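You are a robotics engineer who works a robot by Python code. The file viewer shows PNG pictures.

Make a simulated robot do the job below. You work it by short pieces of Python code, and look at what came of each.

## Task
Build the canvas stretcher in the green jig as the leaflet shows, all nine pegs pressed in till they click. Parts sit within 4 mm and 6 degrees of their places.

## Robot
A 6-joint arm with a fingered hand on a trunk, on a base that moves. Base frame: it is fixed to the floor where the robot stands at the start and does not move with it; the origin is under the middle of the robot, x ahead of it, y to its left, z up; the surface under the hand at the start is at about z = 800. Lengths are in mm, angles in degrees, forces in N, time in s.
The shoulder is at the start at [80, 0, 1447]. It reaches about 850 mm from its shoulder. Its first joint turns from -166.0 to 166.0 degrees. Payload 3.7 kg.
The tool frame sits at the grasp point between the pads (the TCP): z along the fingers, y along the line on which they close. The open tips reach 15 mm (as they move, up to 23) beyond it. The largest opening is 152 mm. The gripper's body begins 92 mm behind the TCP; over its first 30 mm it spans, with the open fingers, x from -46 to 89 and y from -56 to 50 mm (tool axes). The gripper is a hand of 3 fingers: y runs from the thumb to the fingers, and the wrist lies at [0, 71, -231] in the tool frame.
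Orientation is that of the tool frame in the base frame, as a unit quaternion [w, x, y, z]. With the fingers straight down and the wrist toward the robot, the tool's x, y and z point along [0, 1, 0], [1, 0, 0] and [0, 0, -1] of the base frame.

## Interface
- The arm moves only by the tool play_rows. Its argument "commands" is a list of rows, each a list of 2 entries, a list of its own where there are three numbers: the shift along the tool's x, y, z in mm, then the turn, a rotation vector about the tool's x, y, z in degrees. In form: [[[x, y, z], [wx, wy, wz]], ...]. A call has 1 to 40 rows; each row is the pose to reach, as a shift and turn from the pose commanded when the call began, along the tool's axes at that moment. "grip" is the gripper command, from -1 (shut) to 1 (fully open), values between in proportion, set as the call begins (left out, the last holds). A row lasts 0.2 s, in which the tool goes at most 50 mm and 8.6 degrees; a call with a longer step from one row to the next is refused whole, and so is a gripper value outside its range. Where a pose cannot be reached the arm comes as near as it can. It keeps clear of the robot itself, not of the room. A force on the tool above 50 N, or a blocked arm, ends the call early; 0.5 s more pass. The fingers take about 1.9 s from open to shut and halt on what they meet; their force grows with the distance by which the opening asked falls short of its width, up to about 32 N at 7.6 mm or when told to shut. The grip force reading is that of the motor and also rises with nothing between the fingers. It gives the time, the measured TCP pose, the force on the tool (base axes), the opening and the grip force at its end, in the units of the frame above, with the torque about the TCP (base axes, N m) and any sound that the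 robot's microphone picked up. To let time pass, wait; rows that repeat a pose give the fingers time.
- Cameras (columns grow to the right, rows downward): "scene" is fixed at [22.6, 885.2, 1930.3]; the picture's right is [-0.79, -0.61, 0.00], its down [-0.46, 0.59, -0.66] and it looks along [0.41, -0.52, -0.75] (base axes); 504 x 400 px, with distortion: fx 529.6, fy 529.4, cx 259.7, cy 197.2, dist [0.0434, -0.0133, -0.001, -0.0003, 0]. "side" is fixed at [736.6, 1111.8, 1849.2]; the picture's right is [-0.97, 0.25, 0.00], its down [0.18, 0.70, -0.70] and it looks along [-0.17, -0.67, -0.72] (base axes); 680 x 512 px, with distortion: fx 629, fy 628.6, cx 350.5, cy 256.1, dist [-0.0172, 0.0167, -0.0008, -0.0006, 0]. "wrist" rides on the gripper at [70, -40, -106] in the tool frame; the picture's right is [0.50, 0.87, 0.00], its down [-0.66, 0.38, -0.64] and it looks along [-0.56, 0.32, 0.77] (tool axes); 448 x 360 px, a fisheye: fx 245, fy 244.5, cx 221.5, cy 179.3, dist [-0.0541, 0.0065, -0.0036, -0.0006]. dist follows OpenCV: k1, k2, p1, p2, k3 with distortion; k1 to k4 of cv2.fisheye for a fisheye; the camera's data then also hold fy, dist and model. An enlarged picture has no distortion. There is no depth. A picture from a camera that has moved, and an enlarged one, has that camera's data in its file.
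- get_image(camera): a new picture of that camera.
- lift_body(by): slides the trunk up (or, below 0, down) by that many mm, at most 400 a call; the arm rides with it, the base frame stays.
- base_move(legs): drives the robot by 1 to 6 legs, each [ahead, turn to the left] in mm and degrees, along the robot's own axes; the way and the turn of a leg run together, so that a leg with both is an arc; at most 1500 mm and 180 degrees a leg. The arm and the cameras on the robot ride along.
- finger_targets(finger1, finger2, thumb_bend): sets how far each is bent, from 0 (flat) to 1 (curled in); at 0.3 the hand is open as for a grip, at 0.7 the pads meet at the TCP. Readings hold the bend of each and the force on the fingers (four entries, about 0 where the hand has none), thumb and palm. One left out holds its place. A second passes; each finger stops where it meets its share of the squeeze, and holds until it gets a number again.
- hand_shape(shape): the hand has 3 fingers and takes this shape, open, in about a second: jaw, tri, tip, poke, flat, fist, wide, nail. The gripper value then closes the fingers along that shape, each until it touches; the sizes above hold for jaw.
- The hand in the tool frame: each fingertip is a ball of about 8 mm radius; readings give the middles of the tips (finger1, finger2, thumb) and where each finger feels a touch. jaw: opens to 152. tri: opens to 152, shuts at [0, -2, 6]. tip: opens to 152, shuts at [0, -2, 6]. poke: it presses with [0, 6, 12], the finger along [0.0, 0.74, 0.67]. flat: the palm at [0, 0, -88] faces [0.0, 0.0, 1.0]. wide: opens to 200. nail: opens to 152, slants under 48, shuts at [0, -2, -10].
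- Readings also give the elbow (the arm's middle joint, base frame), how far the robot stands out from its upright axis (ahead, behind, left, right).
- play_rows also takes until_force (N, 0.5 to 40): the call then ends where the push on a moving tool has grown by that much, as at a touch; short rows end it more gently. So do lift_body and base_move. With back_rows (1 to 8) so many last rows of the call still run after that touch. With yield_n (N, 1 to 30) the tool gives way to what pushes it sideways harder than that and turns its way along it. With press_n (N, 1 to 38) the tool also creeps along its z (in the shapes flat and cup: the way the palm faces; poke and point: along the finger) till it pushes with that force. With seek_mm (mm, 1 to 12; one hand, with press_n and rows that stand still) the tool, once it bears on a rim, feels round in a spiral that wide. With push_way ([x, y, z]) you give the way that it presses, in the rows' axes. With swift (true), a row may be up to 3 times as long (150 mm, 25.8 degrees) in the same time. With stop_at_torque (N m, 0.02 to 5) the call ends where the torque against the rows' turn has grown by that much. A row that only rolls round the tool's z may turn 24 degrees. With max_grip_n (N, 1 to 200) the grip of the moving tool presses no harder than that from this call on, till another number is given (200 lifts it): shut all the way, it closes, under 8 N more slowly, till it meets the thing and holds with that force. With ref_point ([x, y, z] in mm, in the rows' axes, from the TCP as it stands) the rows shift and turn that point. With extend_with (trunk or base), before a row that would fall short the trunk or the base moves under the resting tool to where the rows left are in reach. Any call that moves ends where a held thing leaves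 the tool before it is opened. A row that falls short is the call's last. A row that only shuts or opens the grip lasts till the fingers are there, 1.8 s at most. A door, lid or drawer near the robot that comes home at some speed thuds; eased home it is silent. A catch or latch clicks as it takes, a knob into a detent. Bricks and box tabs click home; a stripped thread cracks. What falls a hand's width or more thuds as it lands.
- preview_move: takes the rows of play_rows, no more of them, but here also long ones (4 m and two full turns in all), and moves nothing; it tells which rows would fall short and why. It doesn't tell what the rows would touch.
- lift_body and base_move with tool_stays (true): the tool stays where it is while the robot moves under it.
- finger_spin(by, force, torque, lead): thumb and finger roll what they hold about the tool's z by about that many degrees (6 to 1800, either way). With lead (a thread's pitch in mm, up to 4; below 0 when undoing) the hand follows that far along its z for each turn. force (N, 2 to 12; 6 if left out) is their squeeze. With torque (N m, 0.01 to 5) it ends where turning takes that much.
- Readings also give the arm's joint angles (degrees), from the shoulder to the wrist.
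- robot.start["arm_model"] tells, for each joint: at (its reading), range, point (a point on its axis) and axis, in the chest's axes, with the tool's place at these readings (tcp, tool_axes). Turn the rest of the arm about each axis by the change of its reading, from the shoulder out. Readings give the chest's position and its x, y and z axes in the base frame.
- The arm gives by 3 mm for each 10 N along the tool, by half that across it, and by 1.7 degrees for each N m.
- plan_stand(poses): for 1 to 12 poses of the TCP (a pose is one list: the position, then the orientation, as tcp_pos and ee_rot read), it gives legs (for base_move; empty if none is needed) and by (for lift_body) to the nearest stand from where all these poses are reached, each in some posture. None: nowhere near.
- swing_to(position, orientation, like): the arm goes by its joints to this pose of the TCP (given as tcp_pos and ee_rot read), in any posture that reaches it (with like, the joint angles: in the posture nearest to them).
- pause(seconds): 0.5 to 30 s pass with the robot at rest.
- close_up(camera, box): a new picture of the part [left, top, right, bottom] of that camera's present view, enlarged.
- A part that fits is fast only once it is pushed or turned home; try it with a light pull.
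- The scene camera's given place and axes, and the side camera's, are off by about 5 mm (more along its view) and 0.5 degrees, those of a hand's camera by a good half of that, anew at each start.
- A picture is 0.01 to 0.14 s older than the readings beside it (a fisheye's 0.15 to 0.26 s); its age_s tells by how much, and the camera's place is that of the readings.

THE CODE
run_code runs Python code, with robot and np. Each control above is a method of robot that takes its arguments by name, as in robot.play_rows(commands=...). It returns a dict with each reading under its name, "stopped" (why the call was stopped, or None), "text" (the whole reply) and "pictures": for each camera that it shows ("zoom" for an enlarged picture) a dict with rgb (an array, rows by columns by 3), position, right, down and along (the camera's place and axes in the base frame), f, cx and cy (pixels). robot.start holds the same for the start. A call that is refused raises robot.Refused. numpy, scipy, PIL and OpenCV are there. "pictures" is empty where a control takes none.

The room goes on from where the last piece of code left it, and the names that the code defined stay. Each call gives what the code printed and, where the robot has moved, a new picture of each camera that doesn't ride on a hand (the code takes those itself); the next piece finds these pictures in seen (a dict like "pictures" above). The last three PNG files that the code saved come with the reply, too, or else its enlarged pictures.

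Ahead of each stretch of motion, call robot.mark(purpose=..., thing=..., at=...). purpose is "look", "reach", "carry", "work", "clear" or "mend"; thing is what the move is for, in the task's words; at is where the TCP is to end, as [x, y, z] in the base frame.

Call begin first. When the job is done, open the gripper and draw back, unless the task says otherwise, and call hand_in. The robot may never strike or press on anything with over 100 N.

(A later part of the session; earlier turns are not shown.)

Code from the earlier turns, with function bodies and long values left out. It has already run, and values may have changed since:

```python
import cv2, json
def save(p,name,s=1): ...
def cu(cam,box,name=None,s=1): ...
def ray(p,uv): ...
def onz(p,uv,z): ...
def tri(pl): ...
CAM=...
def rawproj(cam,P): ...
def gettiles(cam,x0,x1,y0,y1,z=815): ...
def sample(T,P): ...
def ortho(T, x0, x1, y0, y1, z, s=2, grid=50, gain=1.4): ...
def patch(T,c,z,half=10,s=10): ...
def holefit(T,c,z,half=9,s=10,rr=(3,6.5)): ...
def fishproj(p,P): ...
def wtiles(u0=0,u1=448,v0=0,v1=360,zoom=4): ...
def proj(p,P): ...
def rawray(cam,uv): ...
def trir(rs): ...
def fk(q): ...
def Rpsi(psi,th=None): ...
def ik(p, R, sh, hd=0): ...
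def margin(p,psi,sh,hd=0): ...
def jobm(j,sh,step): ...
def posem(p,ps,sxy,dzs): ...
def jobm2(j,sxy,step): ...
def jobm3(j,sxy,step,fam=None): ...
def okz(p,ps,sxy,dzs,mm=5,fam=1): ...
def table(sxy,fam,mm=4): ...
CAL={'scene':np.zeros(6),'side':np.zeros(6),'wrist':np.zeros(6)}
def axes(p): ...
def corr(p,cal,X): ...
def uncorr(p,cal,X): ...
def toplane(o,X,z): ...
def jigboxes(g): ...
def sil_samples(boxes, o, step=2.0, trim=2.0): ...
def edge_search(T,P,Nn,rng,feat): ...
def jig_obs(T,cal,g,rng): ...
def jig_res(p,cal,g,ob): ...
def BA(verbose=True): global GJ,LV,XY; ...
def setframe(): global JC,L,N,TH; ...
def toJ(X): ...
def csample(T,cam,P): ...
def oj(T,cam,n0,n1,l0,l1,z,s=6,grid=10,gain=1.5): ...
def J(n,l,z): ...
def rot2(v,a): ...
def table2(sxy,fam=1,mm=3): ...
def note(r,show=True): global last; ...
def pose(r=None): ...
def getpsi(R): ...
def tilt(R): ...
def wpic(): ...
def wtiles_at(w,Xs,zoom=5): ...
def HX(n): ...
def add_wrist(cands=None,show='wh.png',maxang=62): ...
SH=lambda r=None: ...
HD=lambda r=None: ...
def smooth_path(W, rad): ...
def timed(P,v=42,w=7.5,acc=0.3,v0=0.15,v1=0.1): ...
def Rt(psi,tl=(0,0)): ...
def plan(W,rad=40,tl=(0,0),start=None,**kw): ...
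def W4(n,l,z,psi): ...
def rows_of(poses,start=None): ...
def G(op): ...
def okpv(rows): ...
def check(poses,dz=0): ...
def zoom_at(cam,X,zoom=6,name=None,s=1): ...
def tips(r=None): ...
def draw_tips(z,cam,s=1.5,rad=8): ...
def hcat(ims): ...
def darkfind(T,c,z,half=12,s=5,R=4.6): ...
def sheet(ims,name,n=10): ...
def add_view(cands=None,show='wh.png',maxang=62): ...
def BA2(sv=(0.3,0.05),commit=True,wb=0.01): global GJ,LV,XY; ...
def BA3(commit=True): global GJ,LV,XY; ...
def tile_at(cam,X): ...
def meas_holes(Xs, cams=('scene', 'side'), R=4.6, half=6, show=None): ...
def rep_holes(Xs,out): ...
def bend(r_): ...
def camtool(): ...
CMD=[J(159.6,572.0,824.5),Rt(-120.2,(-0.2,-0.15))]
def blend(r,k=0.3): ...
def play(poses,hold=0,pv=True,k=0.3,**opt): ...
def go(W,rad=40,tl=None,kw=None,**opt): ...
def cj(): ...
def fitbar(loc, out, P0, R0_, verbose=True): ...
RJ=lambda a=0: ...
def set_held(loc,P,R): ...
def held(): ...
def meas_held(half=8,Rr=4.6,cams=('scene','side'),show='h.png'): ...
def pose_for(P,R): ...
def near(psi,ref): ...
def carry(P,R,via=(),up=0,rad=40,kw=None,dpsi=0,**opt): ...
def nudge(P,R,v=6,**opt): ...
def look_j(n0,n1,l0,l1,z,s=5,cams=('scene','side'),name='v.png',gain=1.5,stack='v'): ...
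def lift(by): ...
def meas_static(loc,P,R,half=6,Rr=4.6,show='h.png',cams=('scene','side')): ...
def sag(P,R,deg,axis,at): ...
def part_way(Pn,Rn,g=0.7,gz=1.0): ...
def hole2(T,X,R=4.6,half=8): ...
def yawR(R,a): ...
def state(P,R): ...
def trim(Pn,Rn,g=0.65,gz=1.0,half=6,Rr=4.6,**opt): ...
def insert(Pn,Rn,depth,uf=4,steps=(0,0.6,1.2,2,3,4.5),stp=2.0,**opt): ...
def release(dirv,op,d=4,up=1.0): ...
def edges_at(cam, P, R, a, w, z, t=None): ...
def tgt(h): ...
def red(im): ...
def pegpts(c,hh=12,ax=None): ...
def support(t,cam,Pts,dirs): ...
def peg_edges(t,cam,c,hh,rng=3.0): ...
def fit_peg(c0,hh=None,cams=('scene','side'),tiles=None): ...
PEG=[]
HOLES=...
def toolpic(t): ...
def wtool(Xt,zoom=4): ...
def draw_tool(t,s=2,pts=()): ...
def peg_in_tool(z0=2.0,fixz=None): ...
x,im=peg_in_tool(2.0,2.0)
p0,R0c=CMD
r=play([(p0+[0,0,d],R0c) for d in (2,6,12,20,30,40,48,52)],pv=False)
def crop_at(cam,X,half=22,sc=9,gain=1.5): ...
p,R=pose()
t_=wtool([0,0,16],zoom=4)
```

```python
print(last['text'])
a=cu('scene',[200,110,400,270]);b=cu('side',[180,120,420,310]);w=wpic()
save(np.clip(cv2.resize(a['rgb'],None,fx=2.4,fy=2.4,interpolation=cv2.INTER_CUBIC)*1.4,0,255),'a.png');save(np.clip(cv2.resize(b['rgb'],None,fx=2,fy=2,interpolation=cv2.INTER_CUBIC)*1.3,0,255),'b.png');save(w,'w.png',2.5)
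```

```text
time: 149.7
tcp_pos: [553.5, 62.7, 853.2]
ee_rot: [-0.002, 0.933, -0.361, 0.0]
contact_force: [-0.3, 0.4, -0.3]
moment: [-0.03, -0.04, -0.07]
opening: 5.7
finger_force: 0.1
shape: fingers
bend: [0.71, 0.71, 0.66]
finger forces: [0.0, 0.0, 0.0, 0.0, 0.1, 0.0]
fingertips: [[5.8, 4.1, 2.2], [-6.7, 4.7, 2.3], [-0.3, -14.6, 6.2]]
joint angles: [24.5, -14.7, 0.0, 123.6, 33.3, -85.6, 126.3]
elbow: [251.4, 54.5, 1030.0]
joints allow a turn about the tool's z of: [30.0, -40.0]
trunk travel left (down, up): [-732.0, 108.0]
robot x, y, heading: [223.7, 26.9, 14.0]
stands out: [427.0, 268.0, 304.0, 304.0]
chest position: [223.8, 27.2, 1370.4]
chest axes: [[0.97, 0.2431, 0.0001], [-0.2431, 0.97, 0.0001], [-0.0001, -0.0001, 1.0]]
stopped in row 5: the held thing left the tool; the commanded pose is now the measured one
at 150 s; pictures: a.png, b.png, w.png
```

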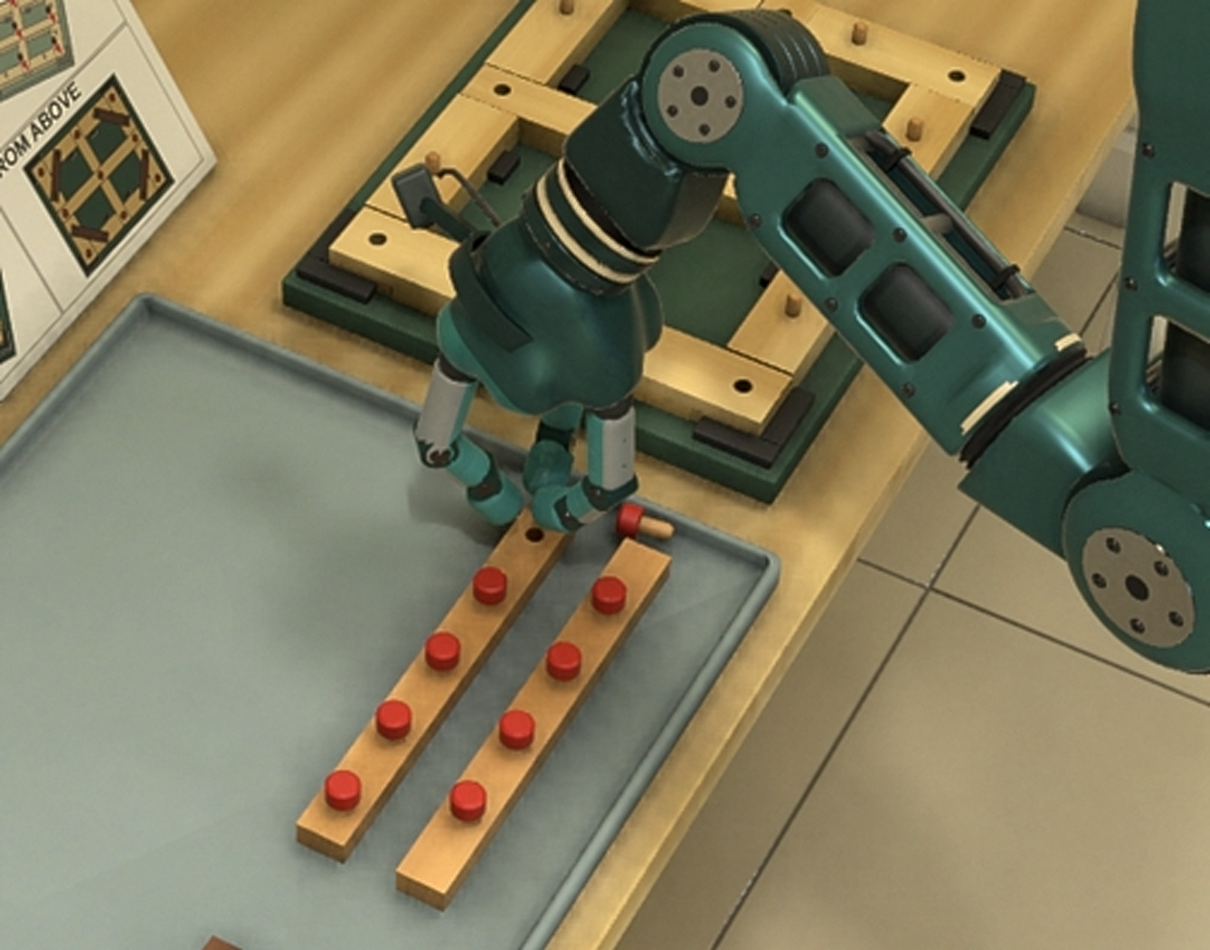

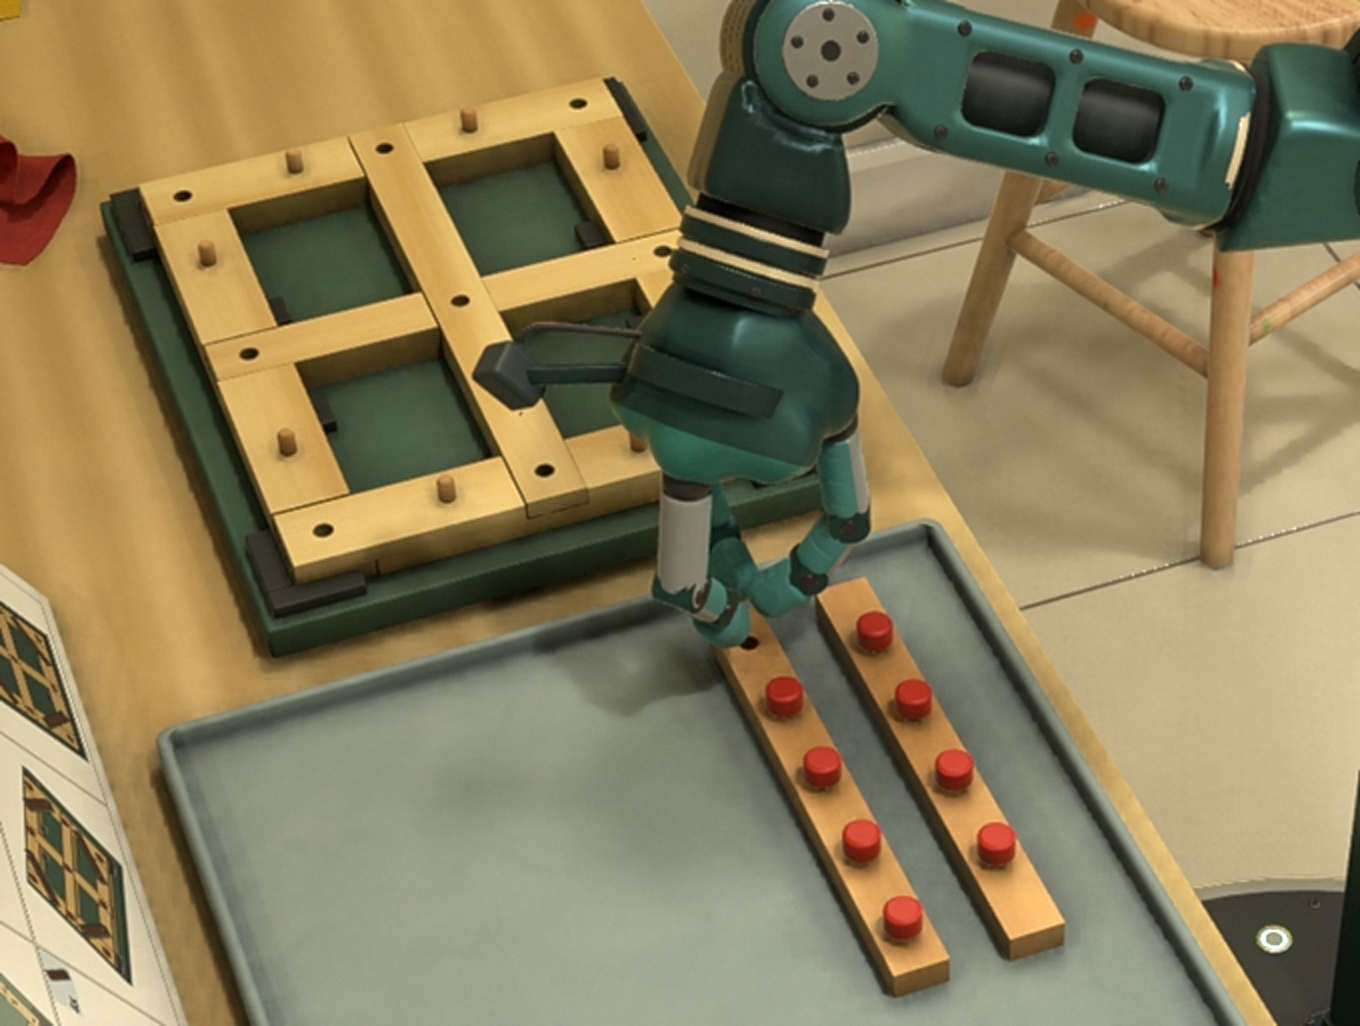

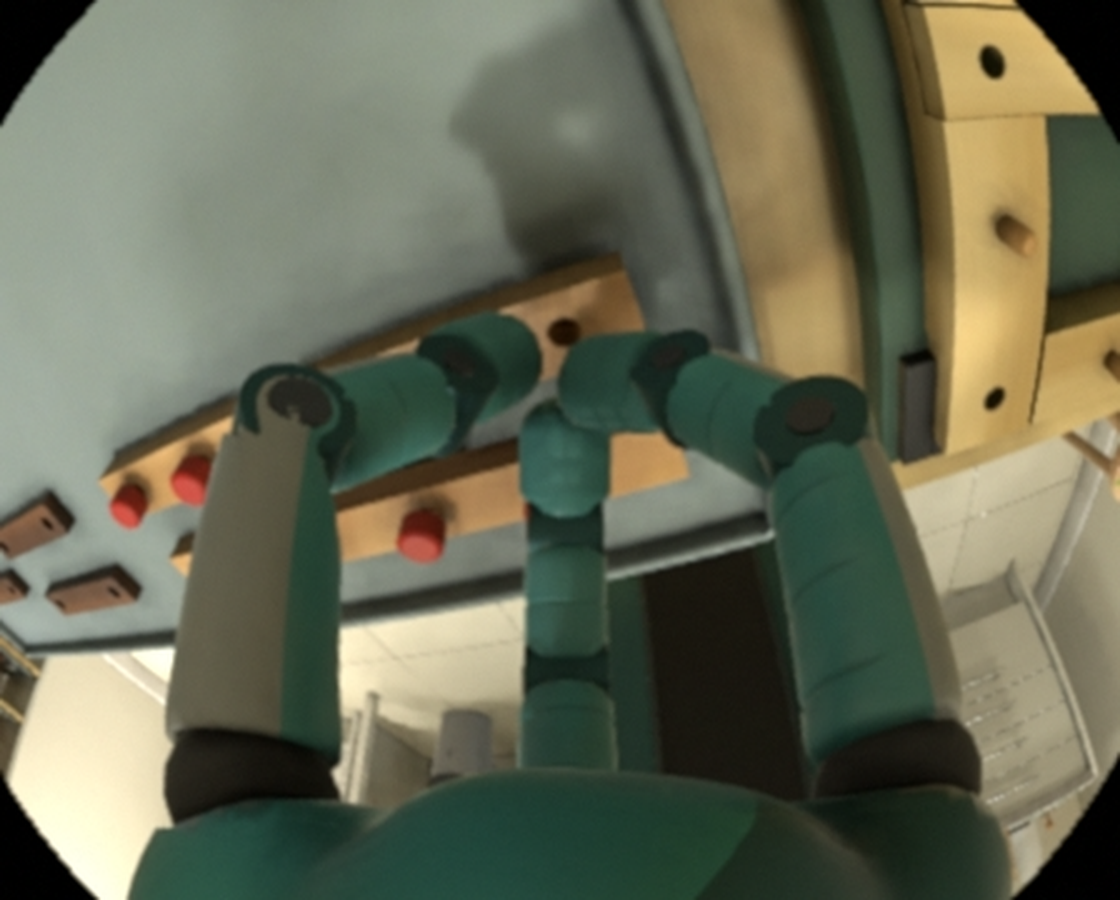

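```python
CMD[0]=J(-53.5,256.3,853.2);CMD[1]=Rt(-140.1,(0.1,-0.1))
t=toJ(PEG[1])
robot.mark(purpose='reach',thing='peg 2',at=J(t[0],t[1],835).round().tolist())
r=go([W4(t[0],t[1],856,-140),W4(t[0],t[1],849,-140)],rad=[(15,6)],tl=(0,0),grip=G(27),kw=dict(v=14,acc=0.4),hold=1);print(r['fingertips'])
x,im=peg_in_tool(15.0);print(x);x,im=peg_in_tool(15.0,15.0);print(x);save(im,'w.png')
p,R=pose();save(np.vstack([hcat([draw_tips(zoom_at(c_,p+[0,0,0]),c_,s=1.3) for c_ in CAM])]),'f.png')
```

```text
t 151.3 J [-54.66 299.96 850.5 ] psi -140.20 tilt [0.16 0.04] F [1.2, -0.1, -0.2] M [-0.02, 0.03, -0.02] open 27.0 grip 0.1 [0.1, 0.0, 0.0, 0.0, 0.1, 0.0] chest 1370.4 q [12.4, -16.7, 0.0, 124.2, 28.2, -78.6, 135.6] STOP None {"joints allow a turn about the tool's z of": [20.0, -50.0]}
   err [-0.57  0.05  1.5 ]
[[18.6, 11.5, 6.8], [-19.3, 12.0, 5.9], [0.3, -22.0, 6.8]]
[-0.11167883 -1.18315852 18.68577188]
[ 2.15803755 -2.54815468 15.00336684]
at 151 s; pictures: scene, side, w.png, f.png
```

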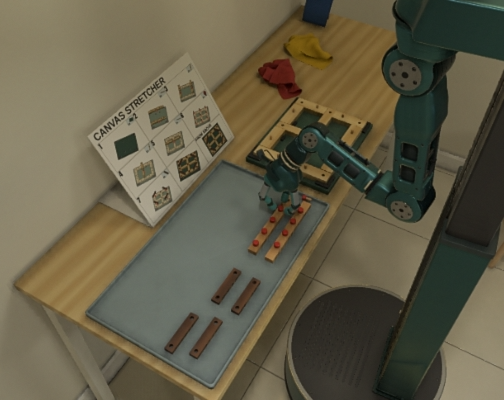

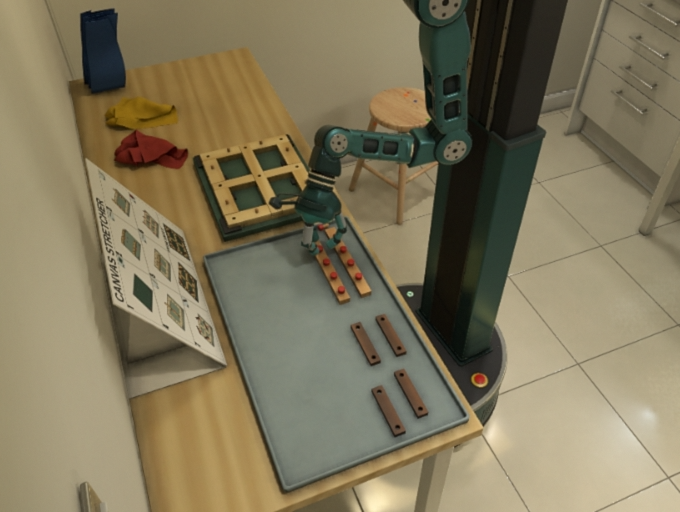

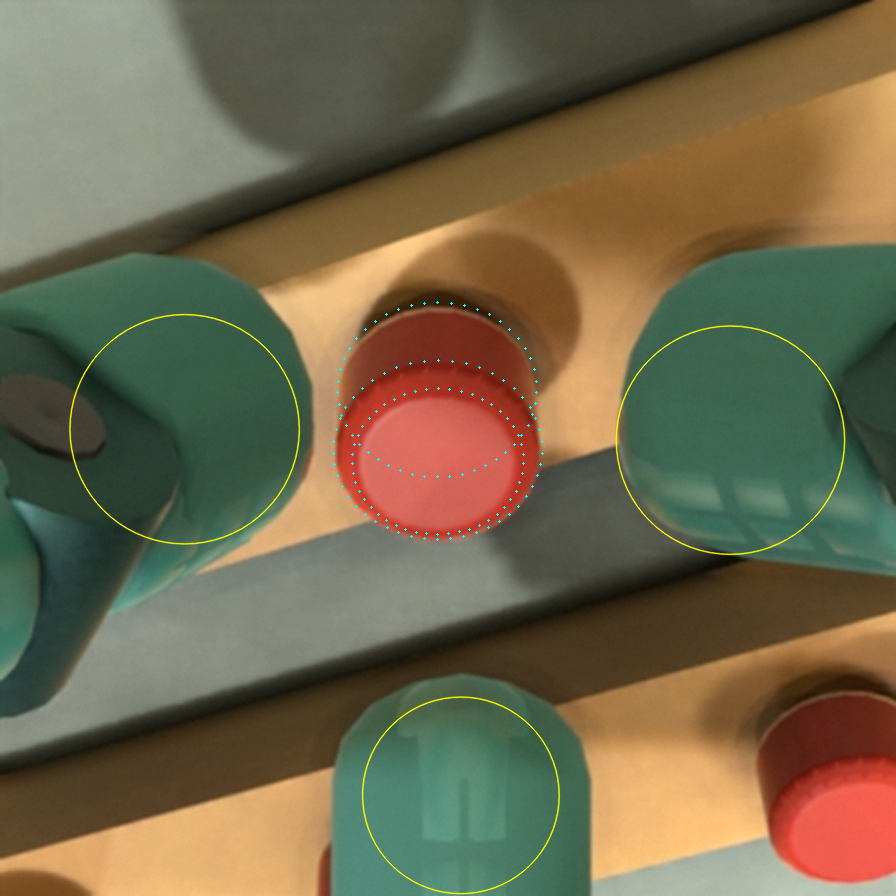

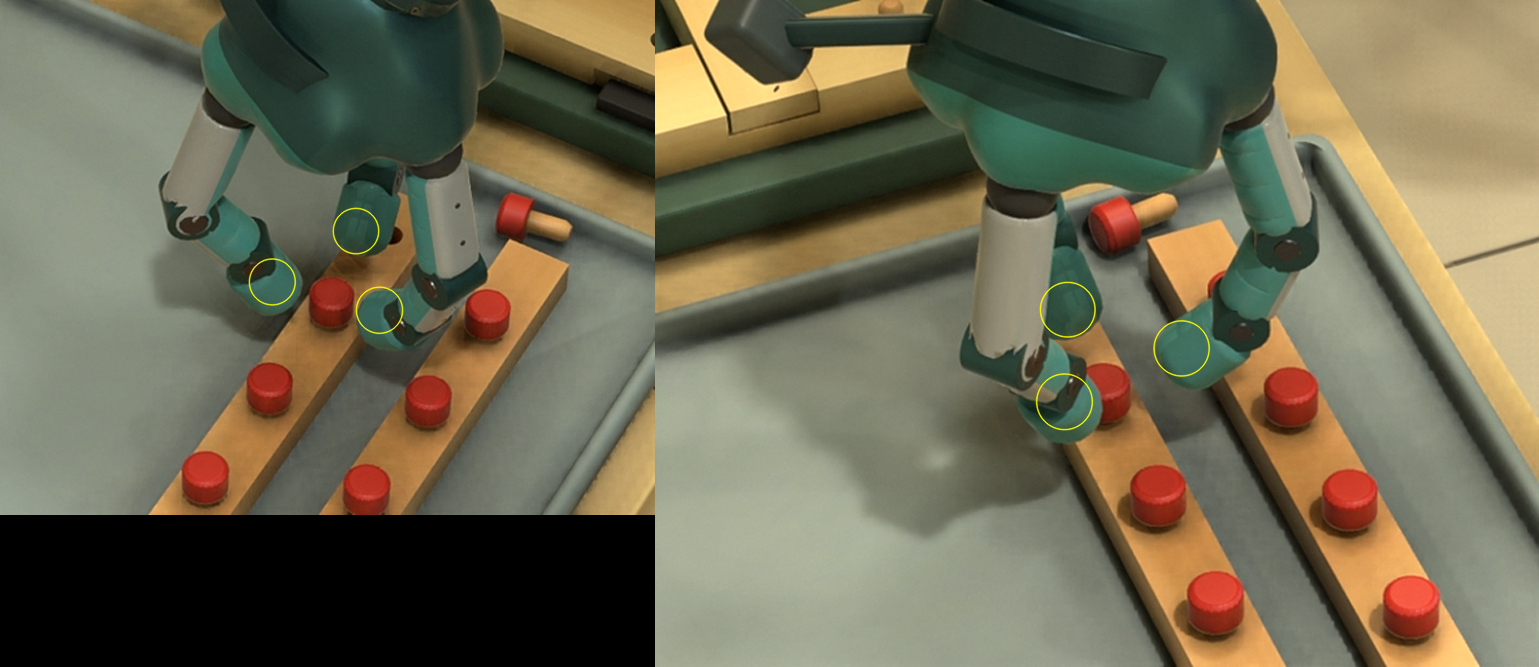

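```python
import inspect
print(PEG[1],toJ(PEG[1]) if np.linalg.norm(PEG[1])>800 else '')
c=J(-54.1,299.9,834.4)
x,im=peg_in_tool(z0=15.0,fixz=15.5)
print(x)
ims=[crop_at(cam,J(-54.1,299.9,838),half=40,sc=7) for cam in ('scene','side')]
save(hcat(ims),'a.png');save(im,'b.png')
look_j(-140,-20,200,330,812,s=5,name='c.png',stack='h')
print(np.array([toJ(t) for t in tips()]).round(1))
```

```text
[546.27251123 105.22672068 834.40526887] [-54.09365123 299.90839642 834.40526887]
[-0.07397311 -1.20873621 18.61235126]
[[-51.6 278.3 843.6]
 [-76.2 307.1 844.6]
 [-37.6 313.8 843.7]]
at 151 s; pictures: a.png, b.png, c.png
```

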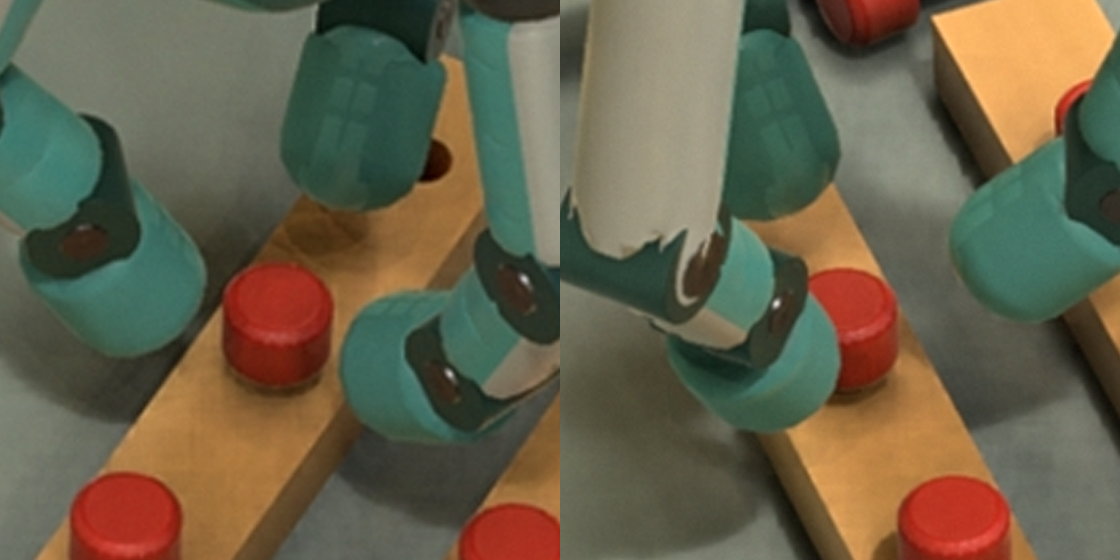

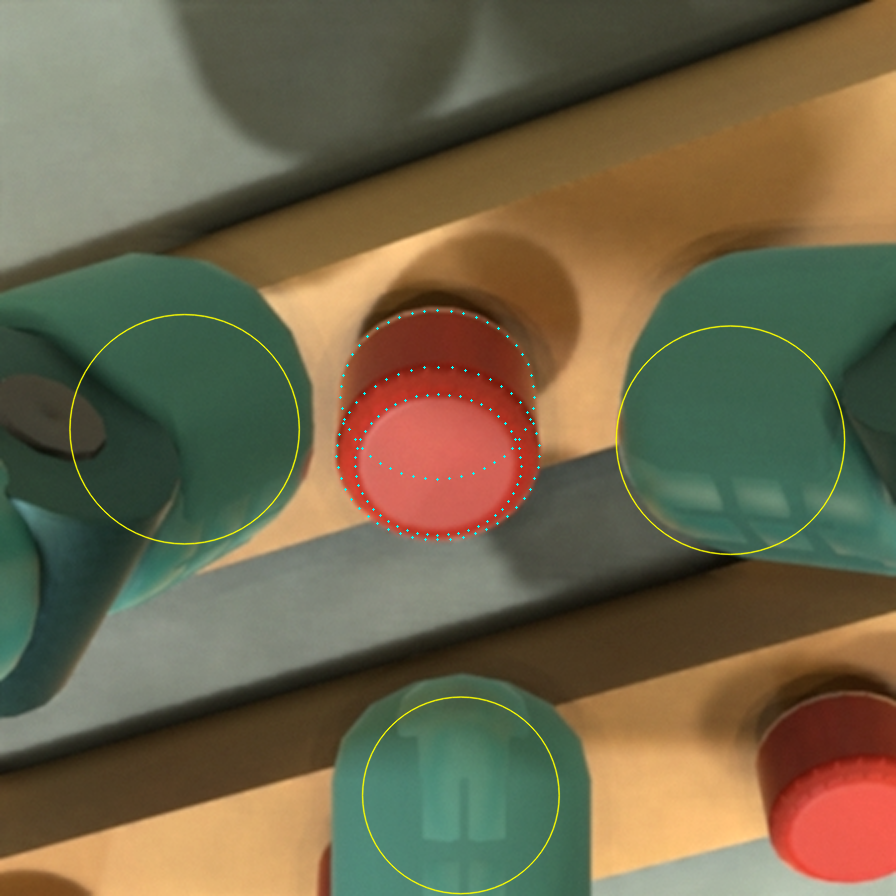

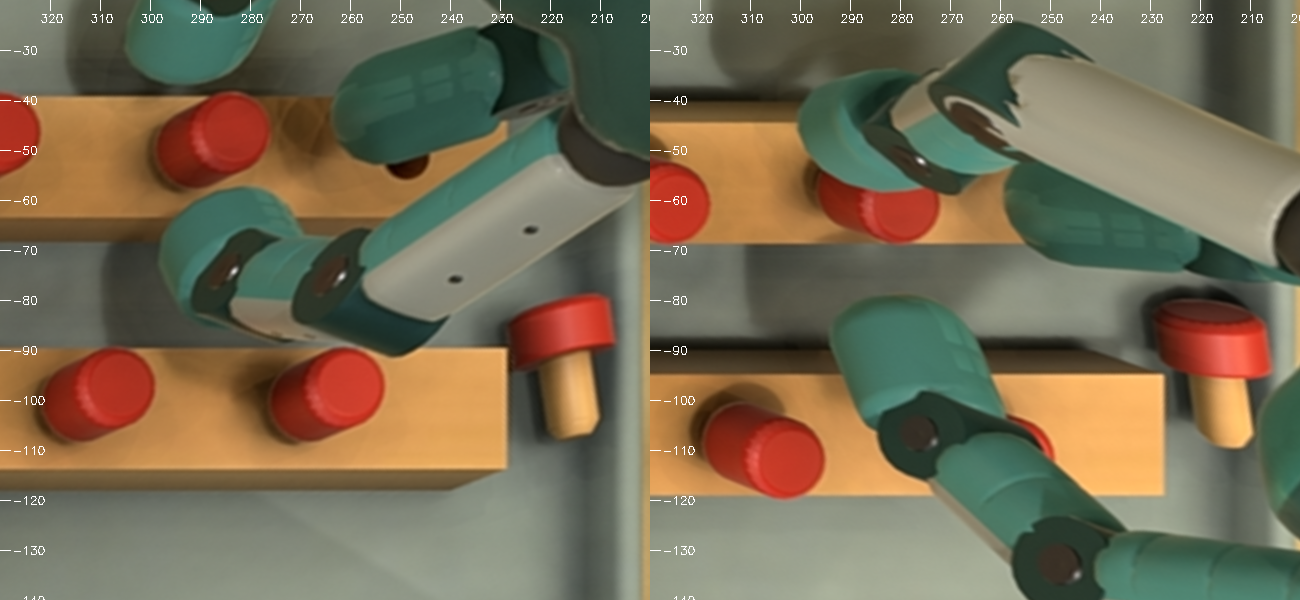

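```python
c=cj();print(c)
tg=W4(c[0]+0.65,c[1]+1.75,835.0,-140)
robot.mark(purpose='reach',thing='red peg 2',at=tg[:3].round(1).tolist())
r=go([tg],kw=dict(v=40),hold=1)
x,im=peg_in_tool(z0=0.6,fixz=0.6);print(x)
ims=[crop_at(cam,J(-54.1,299.9,830),half=32,sc=8) for cam in ('scene','side')]
save(hcat(ims),'a.png');save(im,'b.png')
print(np.array([toJ(t) for t in tips()]).round(1))
```

```text
[ -54.26488797  299.92393533  849.45       -140.06119687]
t 152.0 J [-53.7  300.33 835.  ] psi -140.16 tilt [-0.01 -0.26] F [0.6, -1.4, 4.1] M [-0.08, 0.01, 0.02] open 27.3 grip 0.1 [4.2, 0.0, 0.1, 0.1, 0.1, 0.0] chest 1370.5 q [12.2, -16.8, 0.0, 121.3, 28.4, -75.8, 134.1] STOP None {'touch': [[17.0, 10.6, 16.4], None, None], "joints allow a turn about the tool's z of": [20.0, -60.0]}
   err [-0.09 -1.34  0.  ]
[ 1.5314297  -1.09737099  0.60454756]
[[-49.5 278.7 829.5]
 [-75.3 307.5 829. ]
 [-36.6 314.2 828.3]]
at 152 s; pictures: scene, side, a.png, b.png
```

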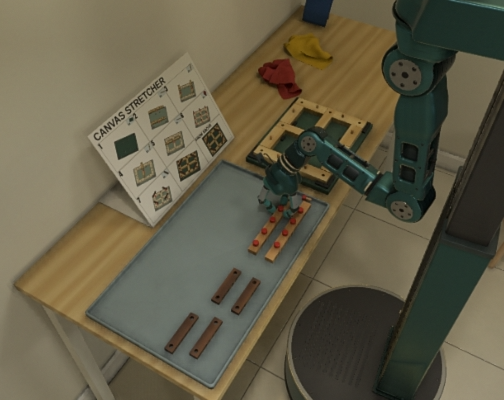

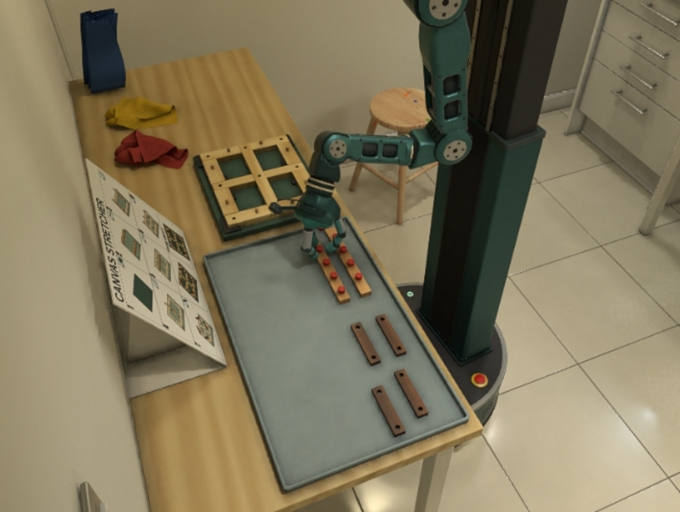

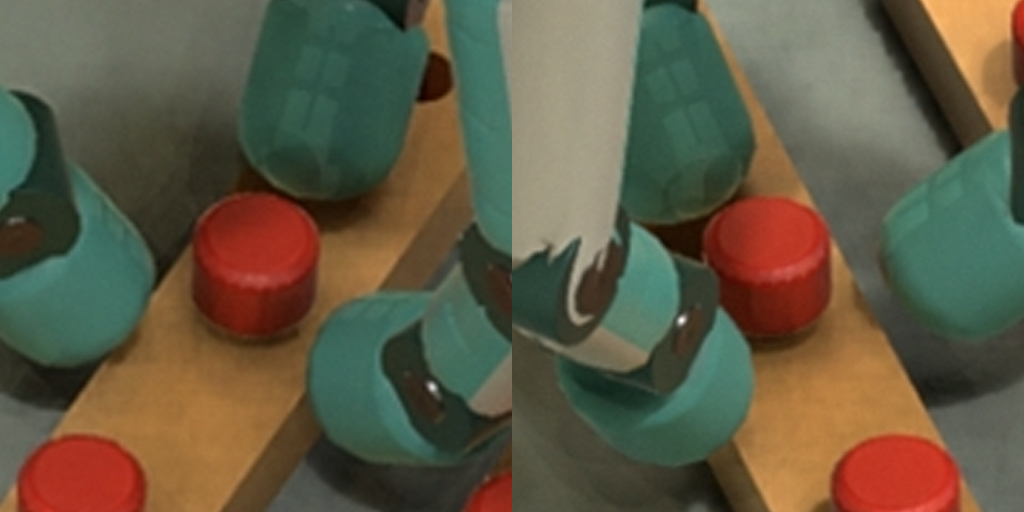

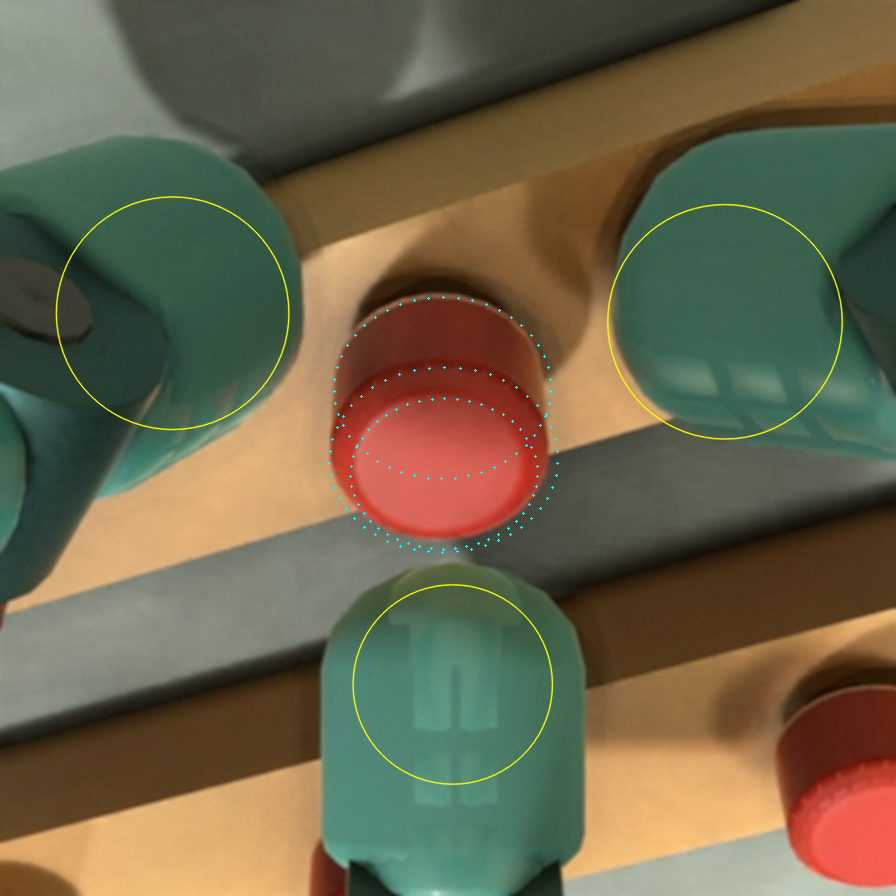

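```python
c=cj();print(c)
tg=W4(c[0]+0.3,c[1]+0.9,836.0,-140)
r=go([tg],kw=dict(v=20))
r=play([tuple(CMD)]*1,hold=7,grip=-1,max_grip_n=5)
print(r['fingertips'],r['bend'],r.get('touch'))
x,im=peg_in_tool(z0=1.6);print(x)
ims=[crop_at(cam,J(-54.1,299.9,830),half=32,sc=8) for cam in ('scene','side')]
save(hcat(ims),'a.png');save(im,'b.png')
print(np.array([toJ(t) for t in tips()]).round(1))
```

```text
[ -53.61488797  301.67393533  835.         -140.        ]
t 152.5 J [-53.3 302.5 834.8] psi -140.16 tilt [-0.01 -0.26] F [-1.1, -0.7, 1.8] M [-0.06, -0.01, -0.03] open 27.3 grip 0.0 [1.9, 0.0, 0.0, 0.1, 0.0, 0.0] chest 1370.4 q [11.6, -16.9, 0.0, 121.4, 28.1, -75.6, 134.7] STOP None {'touch': [[16.5, 11.3, 15.4], None, None], "joints allow a turn about the tool's z of": [20.0, -60.0]}
   err [ 0.01 -0.08 -1.2 ]
t 154.7 J [-54.06 301.39 835.8 ] psi -140.16 tilt [ 0.1  -0.06] F [-2.5, -0.6, 0.8] M [-0.02, 0.05, 0.04] open 11.3 grip 4.4 [4.5, 6.0, 0.0, 0.0, 4.3, 0.1] chest 1370.4 q [11.8, -16.8, 0.0, 121.4, 28.3, -75.8, 134.7] STOP None {'mean force': [-0.82, -0.5, 1.9], 'touch': [[6.1, 5.0, 7.0], [-11.3, 3.4, 12.3], [0.0, -8.6, 5.8]], "joints allow a turn about the tool's z of": [20.0, -60.0]}
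   err [-0.75 -1.16  0.16]
[[11.4, 6.4, 5.8], [-12.5, 7.1, 7.6], [0.1, -14.1, 5.5]] [0.67, 0.66, 0.67] [[6.1, 5.0, 7.0], [-11.3, 3.4, 12.3], [0.0, -8.6, 5.8]]
[-1.68136837  2.05958066  5.06835667]
[[-51.7 288.5 830. ]
 [-67.5 306.5 828.2]
 [-43.2 310.4 830.3]]
at 155 s; pictures: scene, side, a.png, b.png
```

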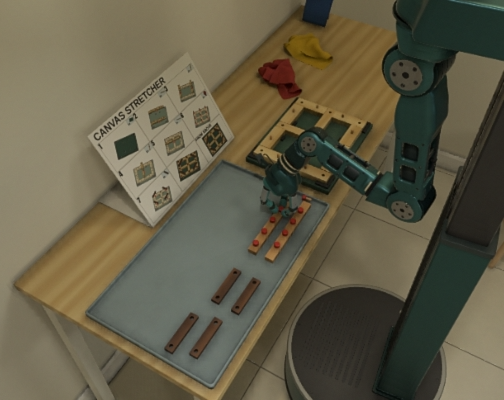

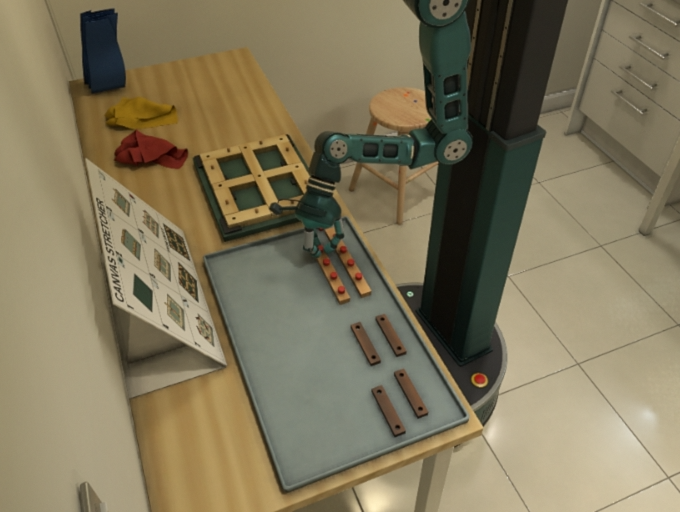

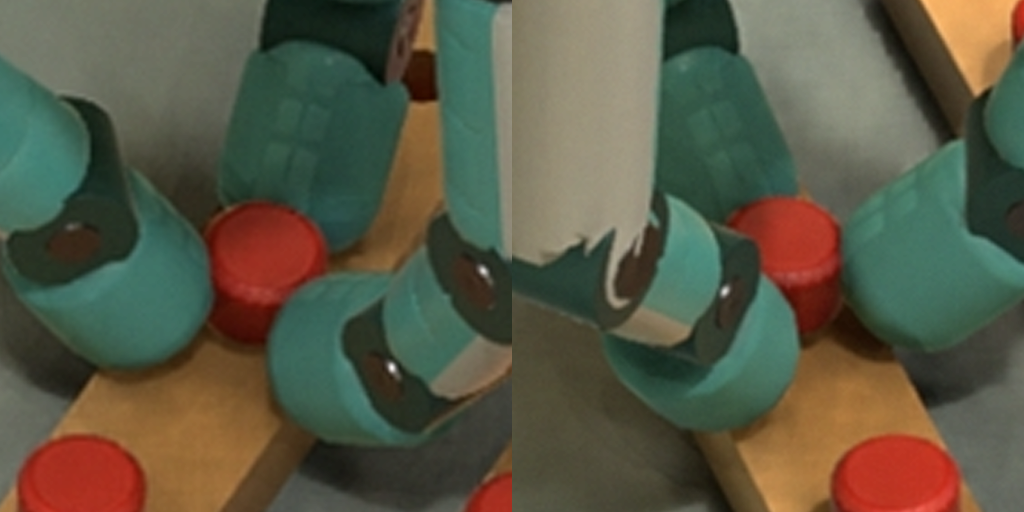

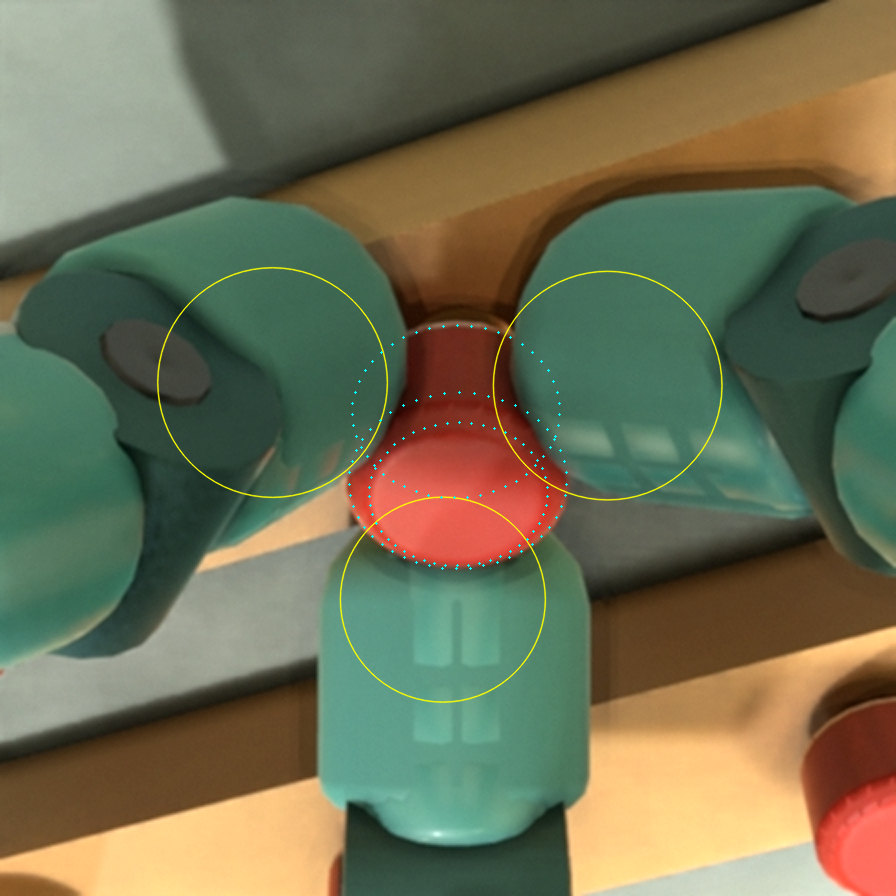

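```python
robot.mark(purpose='carry',thing='red peg 2',at=J(-1.76,0.8,857).round(1).tolist())
CMD[0]=0.5*(CMD[0]+pose()[0])
c=cj();print(c)
r=go([W4(c[0],c[1],c[2]+8,-140)],kw=dict(v=40),hold=0)
print(r['fingertips'],r['bend'],r.get('touch'))
x,im=peg_in_tool(z0=1.6,fixz=1.6);print(x)
ims=[crop_at(cam,J(-54.1,299.9,835),half=32,sc=8) for cam in ('scene','side')]
save(hcat(ims),'a.png');save(im,'b.png')
```

```text
[ -53.80018132  301.79734637  835.744      -140.08293464]
t 155.5 J [-52.49 300.37 843.5 ] psi -140.16 tilt [ 0.04 -0.16] F [0.0, 1.0, -0.4] M [-0.01, 0.01, 0.03] open 11.4 grip 4.6 [4.2, 4.6, 0.0, 0.1, 4.4, 0.1] chest 1370.4 q [11.8, -16.5, 0.0, 123.0, 28.1, -77.5, 135.6] STOP None {'touch': [[7.7, 3.3, 6.5], [-6.7, 4.3, 6.0], [0.1, -8.4, 6.5]], "joints allow a turn about the tool's z of": [20.0, -50.0]}
   err [ 1.31 -1.43 -0.24]
[[11.4, 6.4, 5.8], [-12.0, 6.8, 5.6], [0.1, -14.1, 5.5]] [0.67, 0.67, 0.67] [[7.7, 3.3, 6.5], [-6.7, 4.3, 6.0], [0.1, -8.4, 6.5]]
[0.26886639 0.70789583 1.60755676]
at 156 s; pictures: scene, side, a.png, b.png
```

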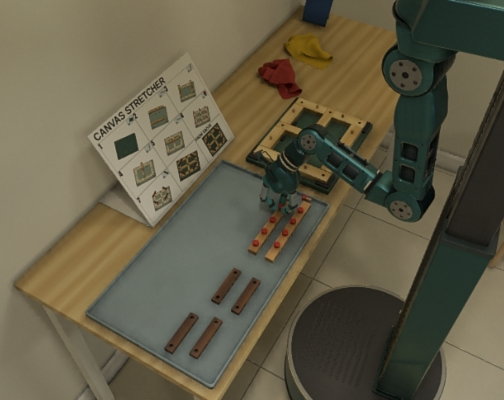

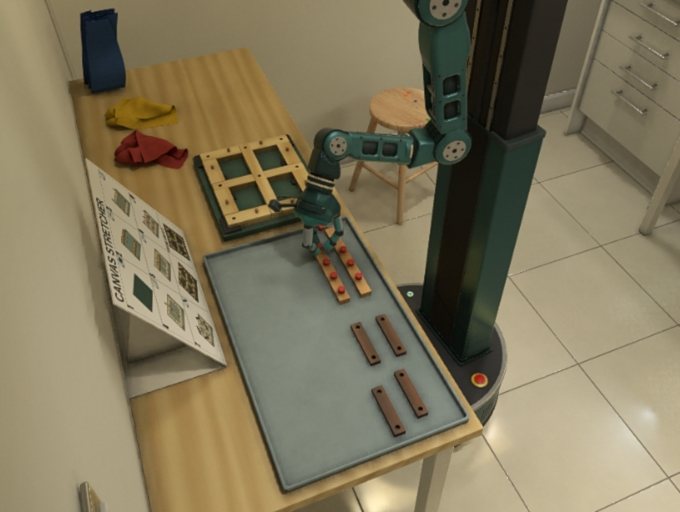

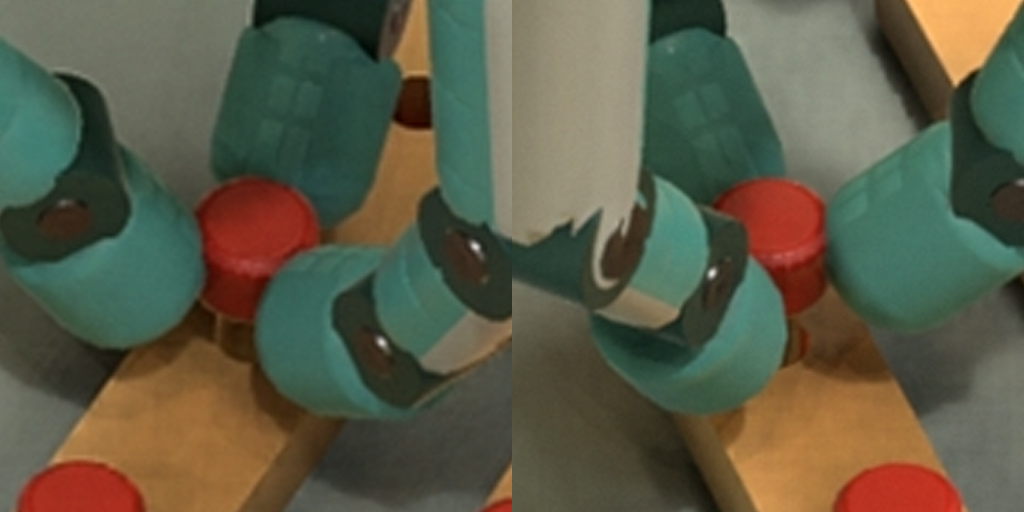

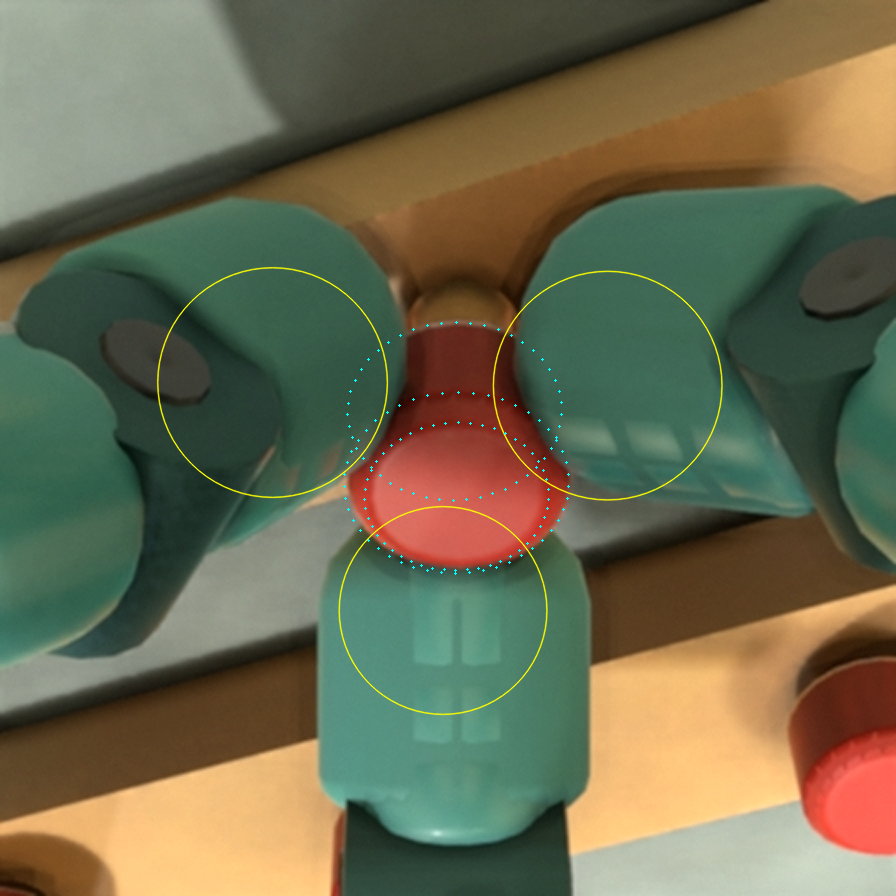

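```python
c=cj();h=HOLES['MM'];print(h)
W=[W4(c[0],c[1],900,-140),W4(h[0],h[1],900,-145),W4(h[0],h[1],873,-145)]
rows,poses=plan(W,25,tilt(CMD[1]),start=tuple(CMD));print(len(rows),check(poses))
r=go(W,rad=25,tl=(0,0),hold=0)
print(r['fingertips'],r['bend'],r.get('touch'))
x,im=peg_in_tool(z0=1.6,fixz=1.6);print(x)
ims=[crop_at(cam,J(h[0],h[1],852),half=36,sc=8) for cam in ('scene','side')]
save(hcat(ims),'a.png');save(im,'b.png')
f=fit_peg(J(h[0],h[1],871.4));print(toJ(f[0]),f[1:])
```

```text
(-1.8, 0.9)
12 [21.7, 17.4, 14.4, 17.0, 14.9, 11.9, 9.9, 8.7, 8.4, 9.1, 11.8, 13.2]
t 158.3 J [ -1.13   2.45 873.8 ] psi -144.89 tilt [-0.16 -0.04] F [0.4, -0.4, 0.2] M [0.01, -0.01, 0.04] open 11.4 grip 5.2 [4.2, 4.3, 0.0, 0.0, 4.2, 0.0] chest 1370.4 q [58.2, 17.9, 0.0, 89.8, 41.0, -101.6, 103.7] STOP None {'touch': [[6.1, 4.0, 6.0], [-7.0, 3.8, 5.6], [0.2, -8.1, 5.6]], "joints allow a turn about the tool's z of": [70.0, -20.0]}
   err [0.67 1.55 0.8 ]
[[11.4, 6.4, 5.8], [-12.0, 6.8, 5.6], [0.1, -14.1, 5.5]] [0.67, 0.67, 0.67] [[6.1, 4.0, 6.0], [-7.0, 3.8, 5.6], [0.2, -8.1, 5.6]]
[0.32143689 0.33998998 1.60615573]
[ -2.22398962   1.93503345 874.37158375] (np.float64(13.41557070605227), 0.1519644548159924, ['scene', 'side'])
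at 158 s; pictures: scene, side, a.png, b.png
```

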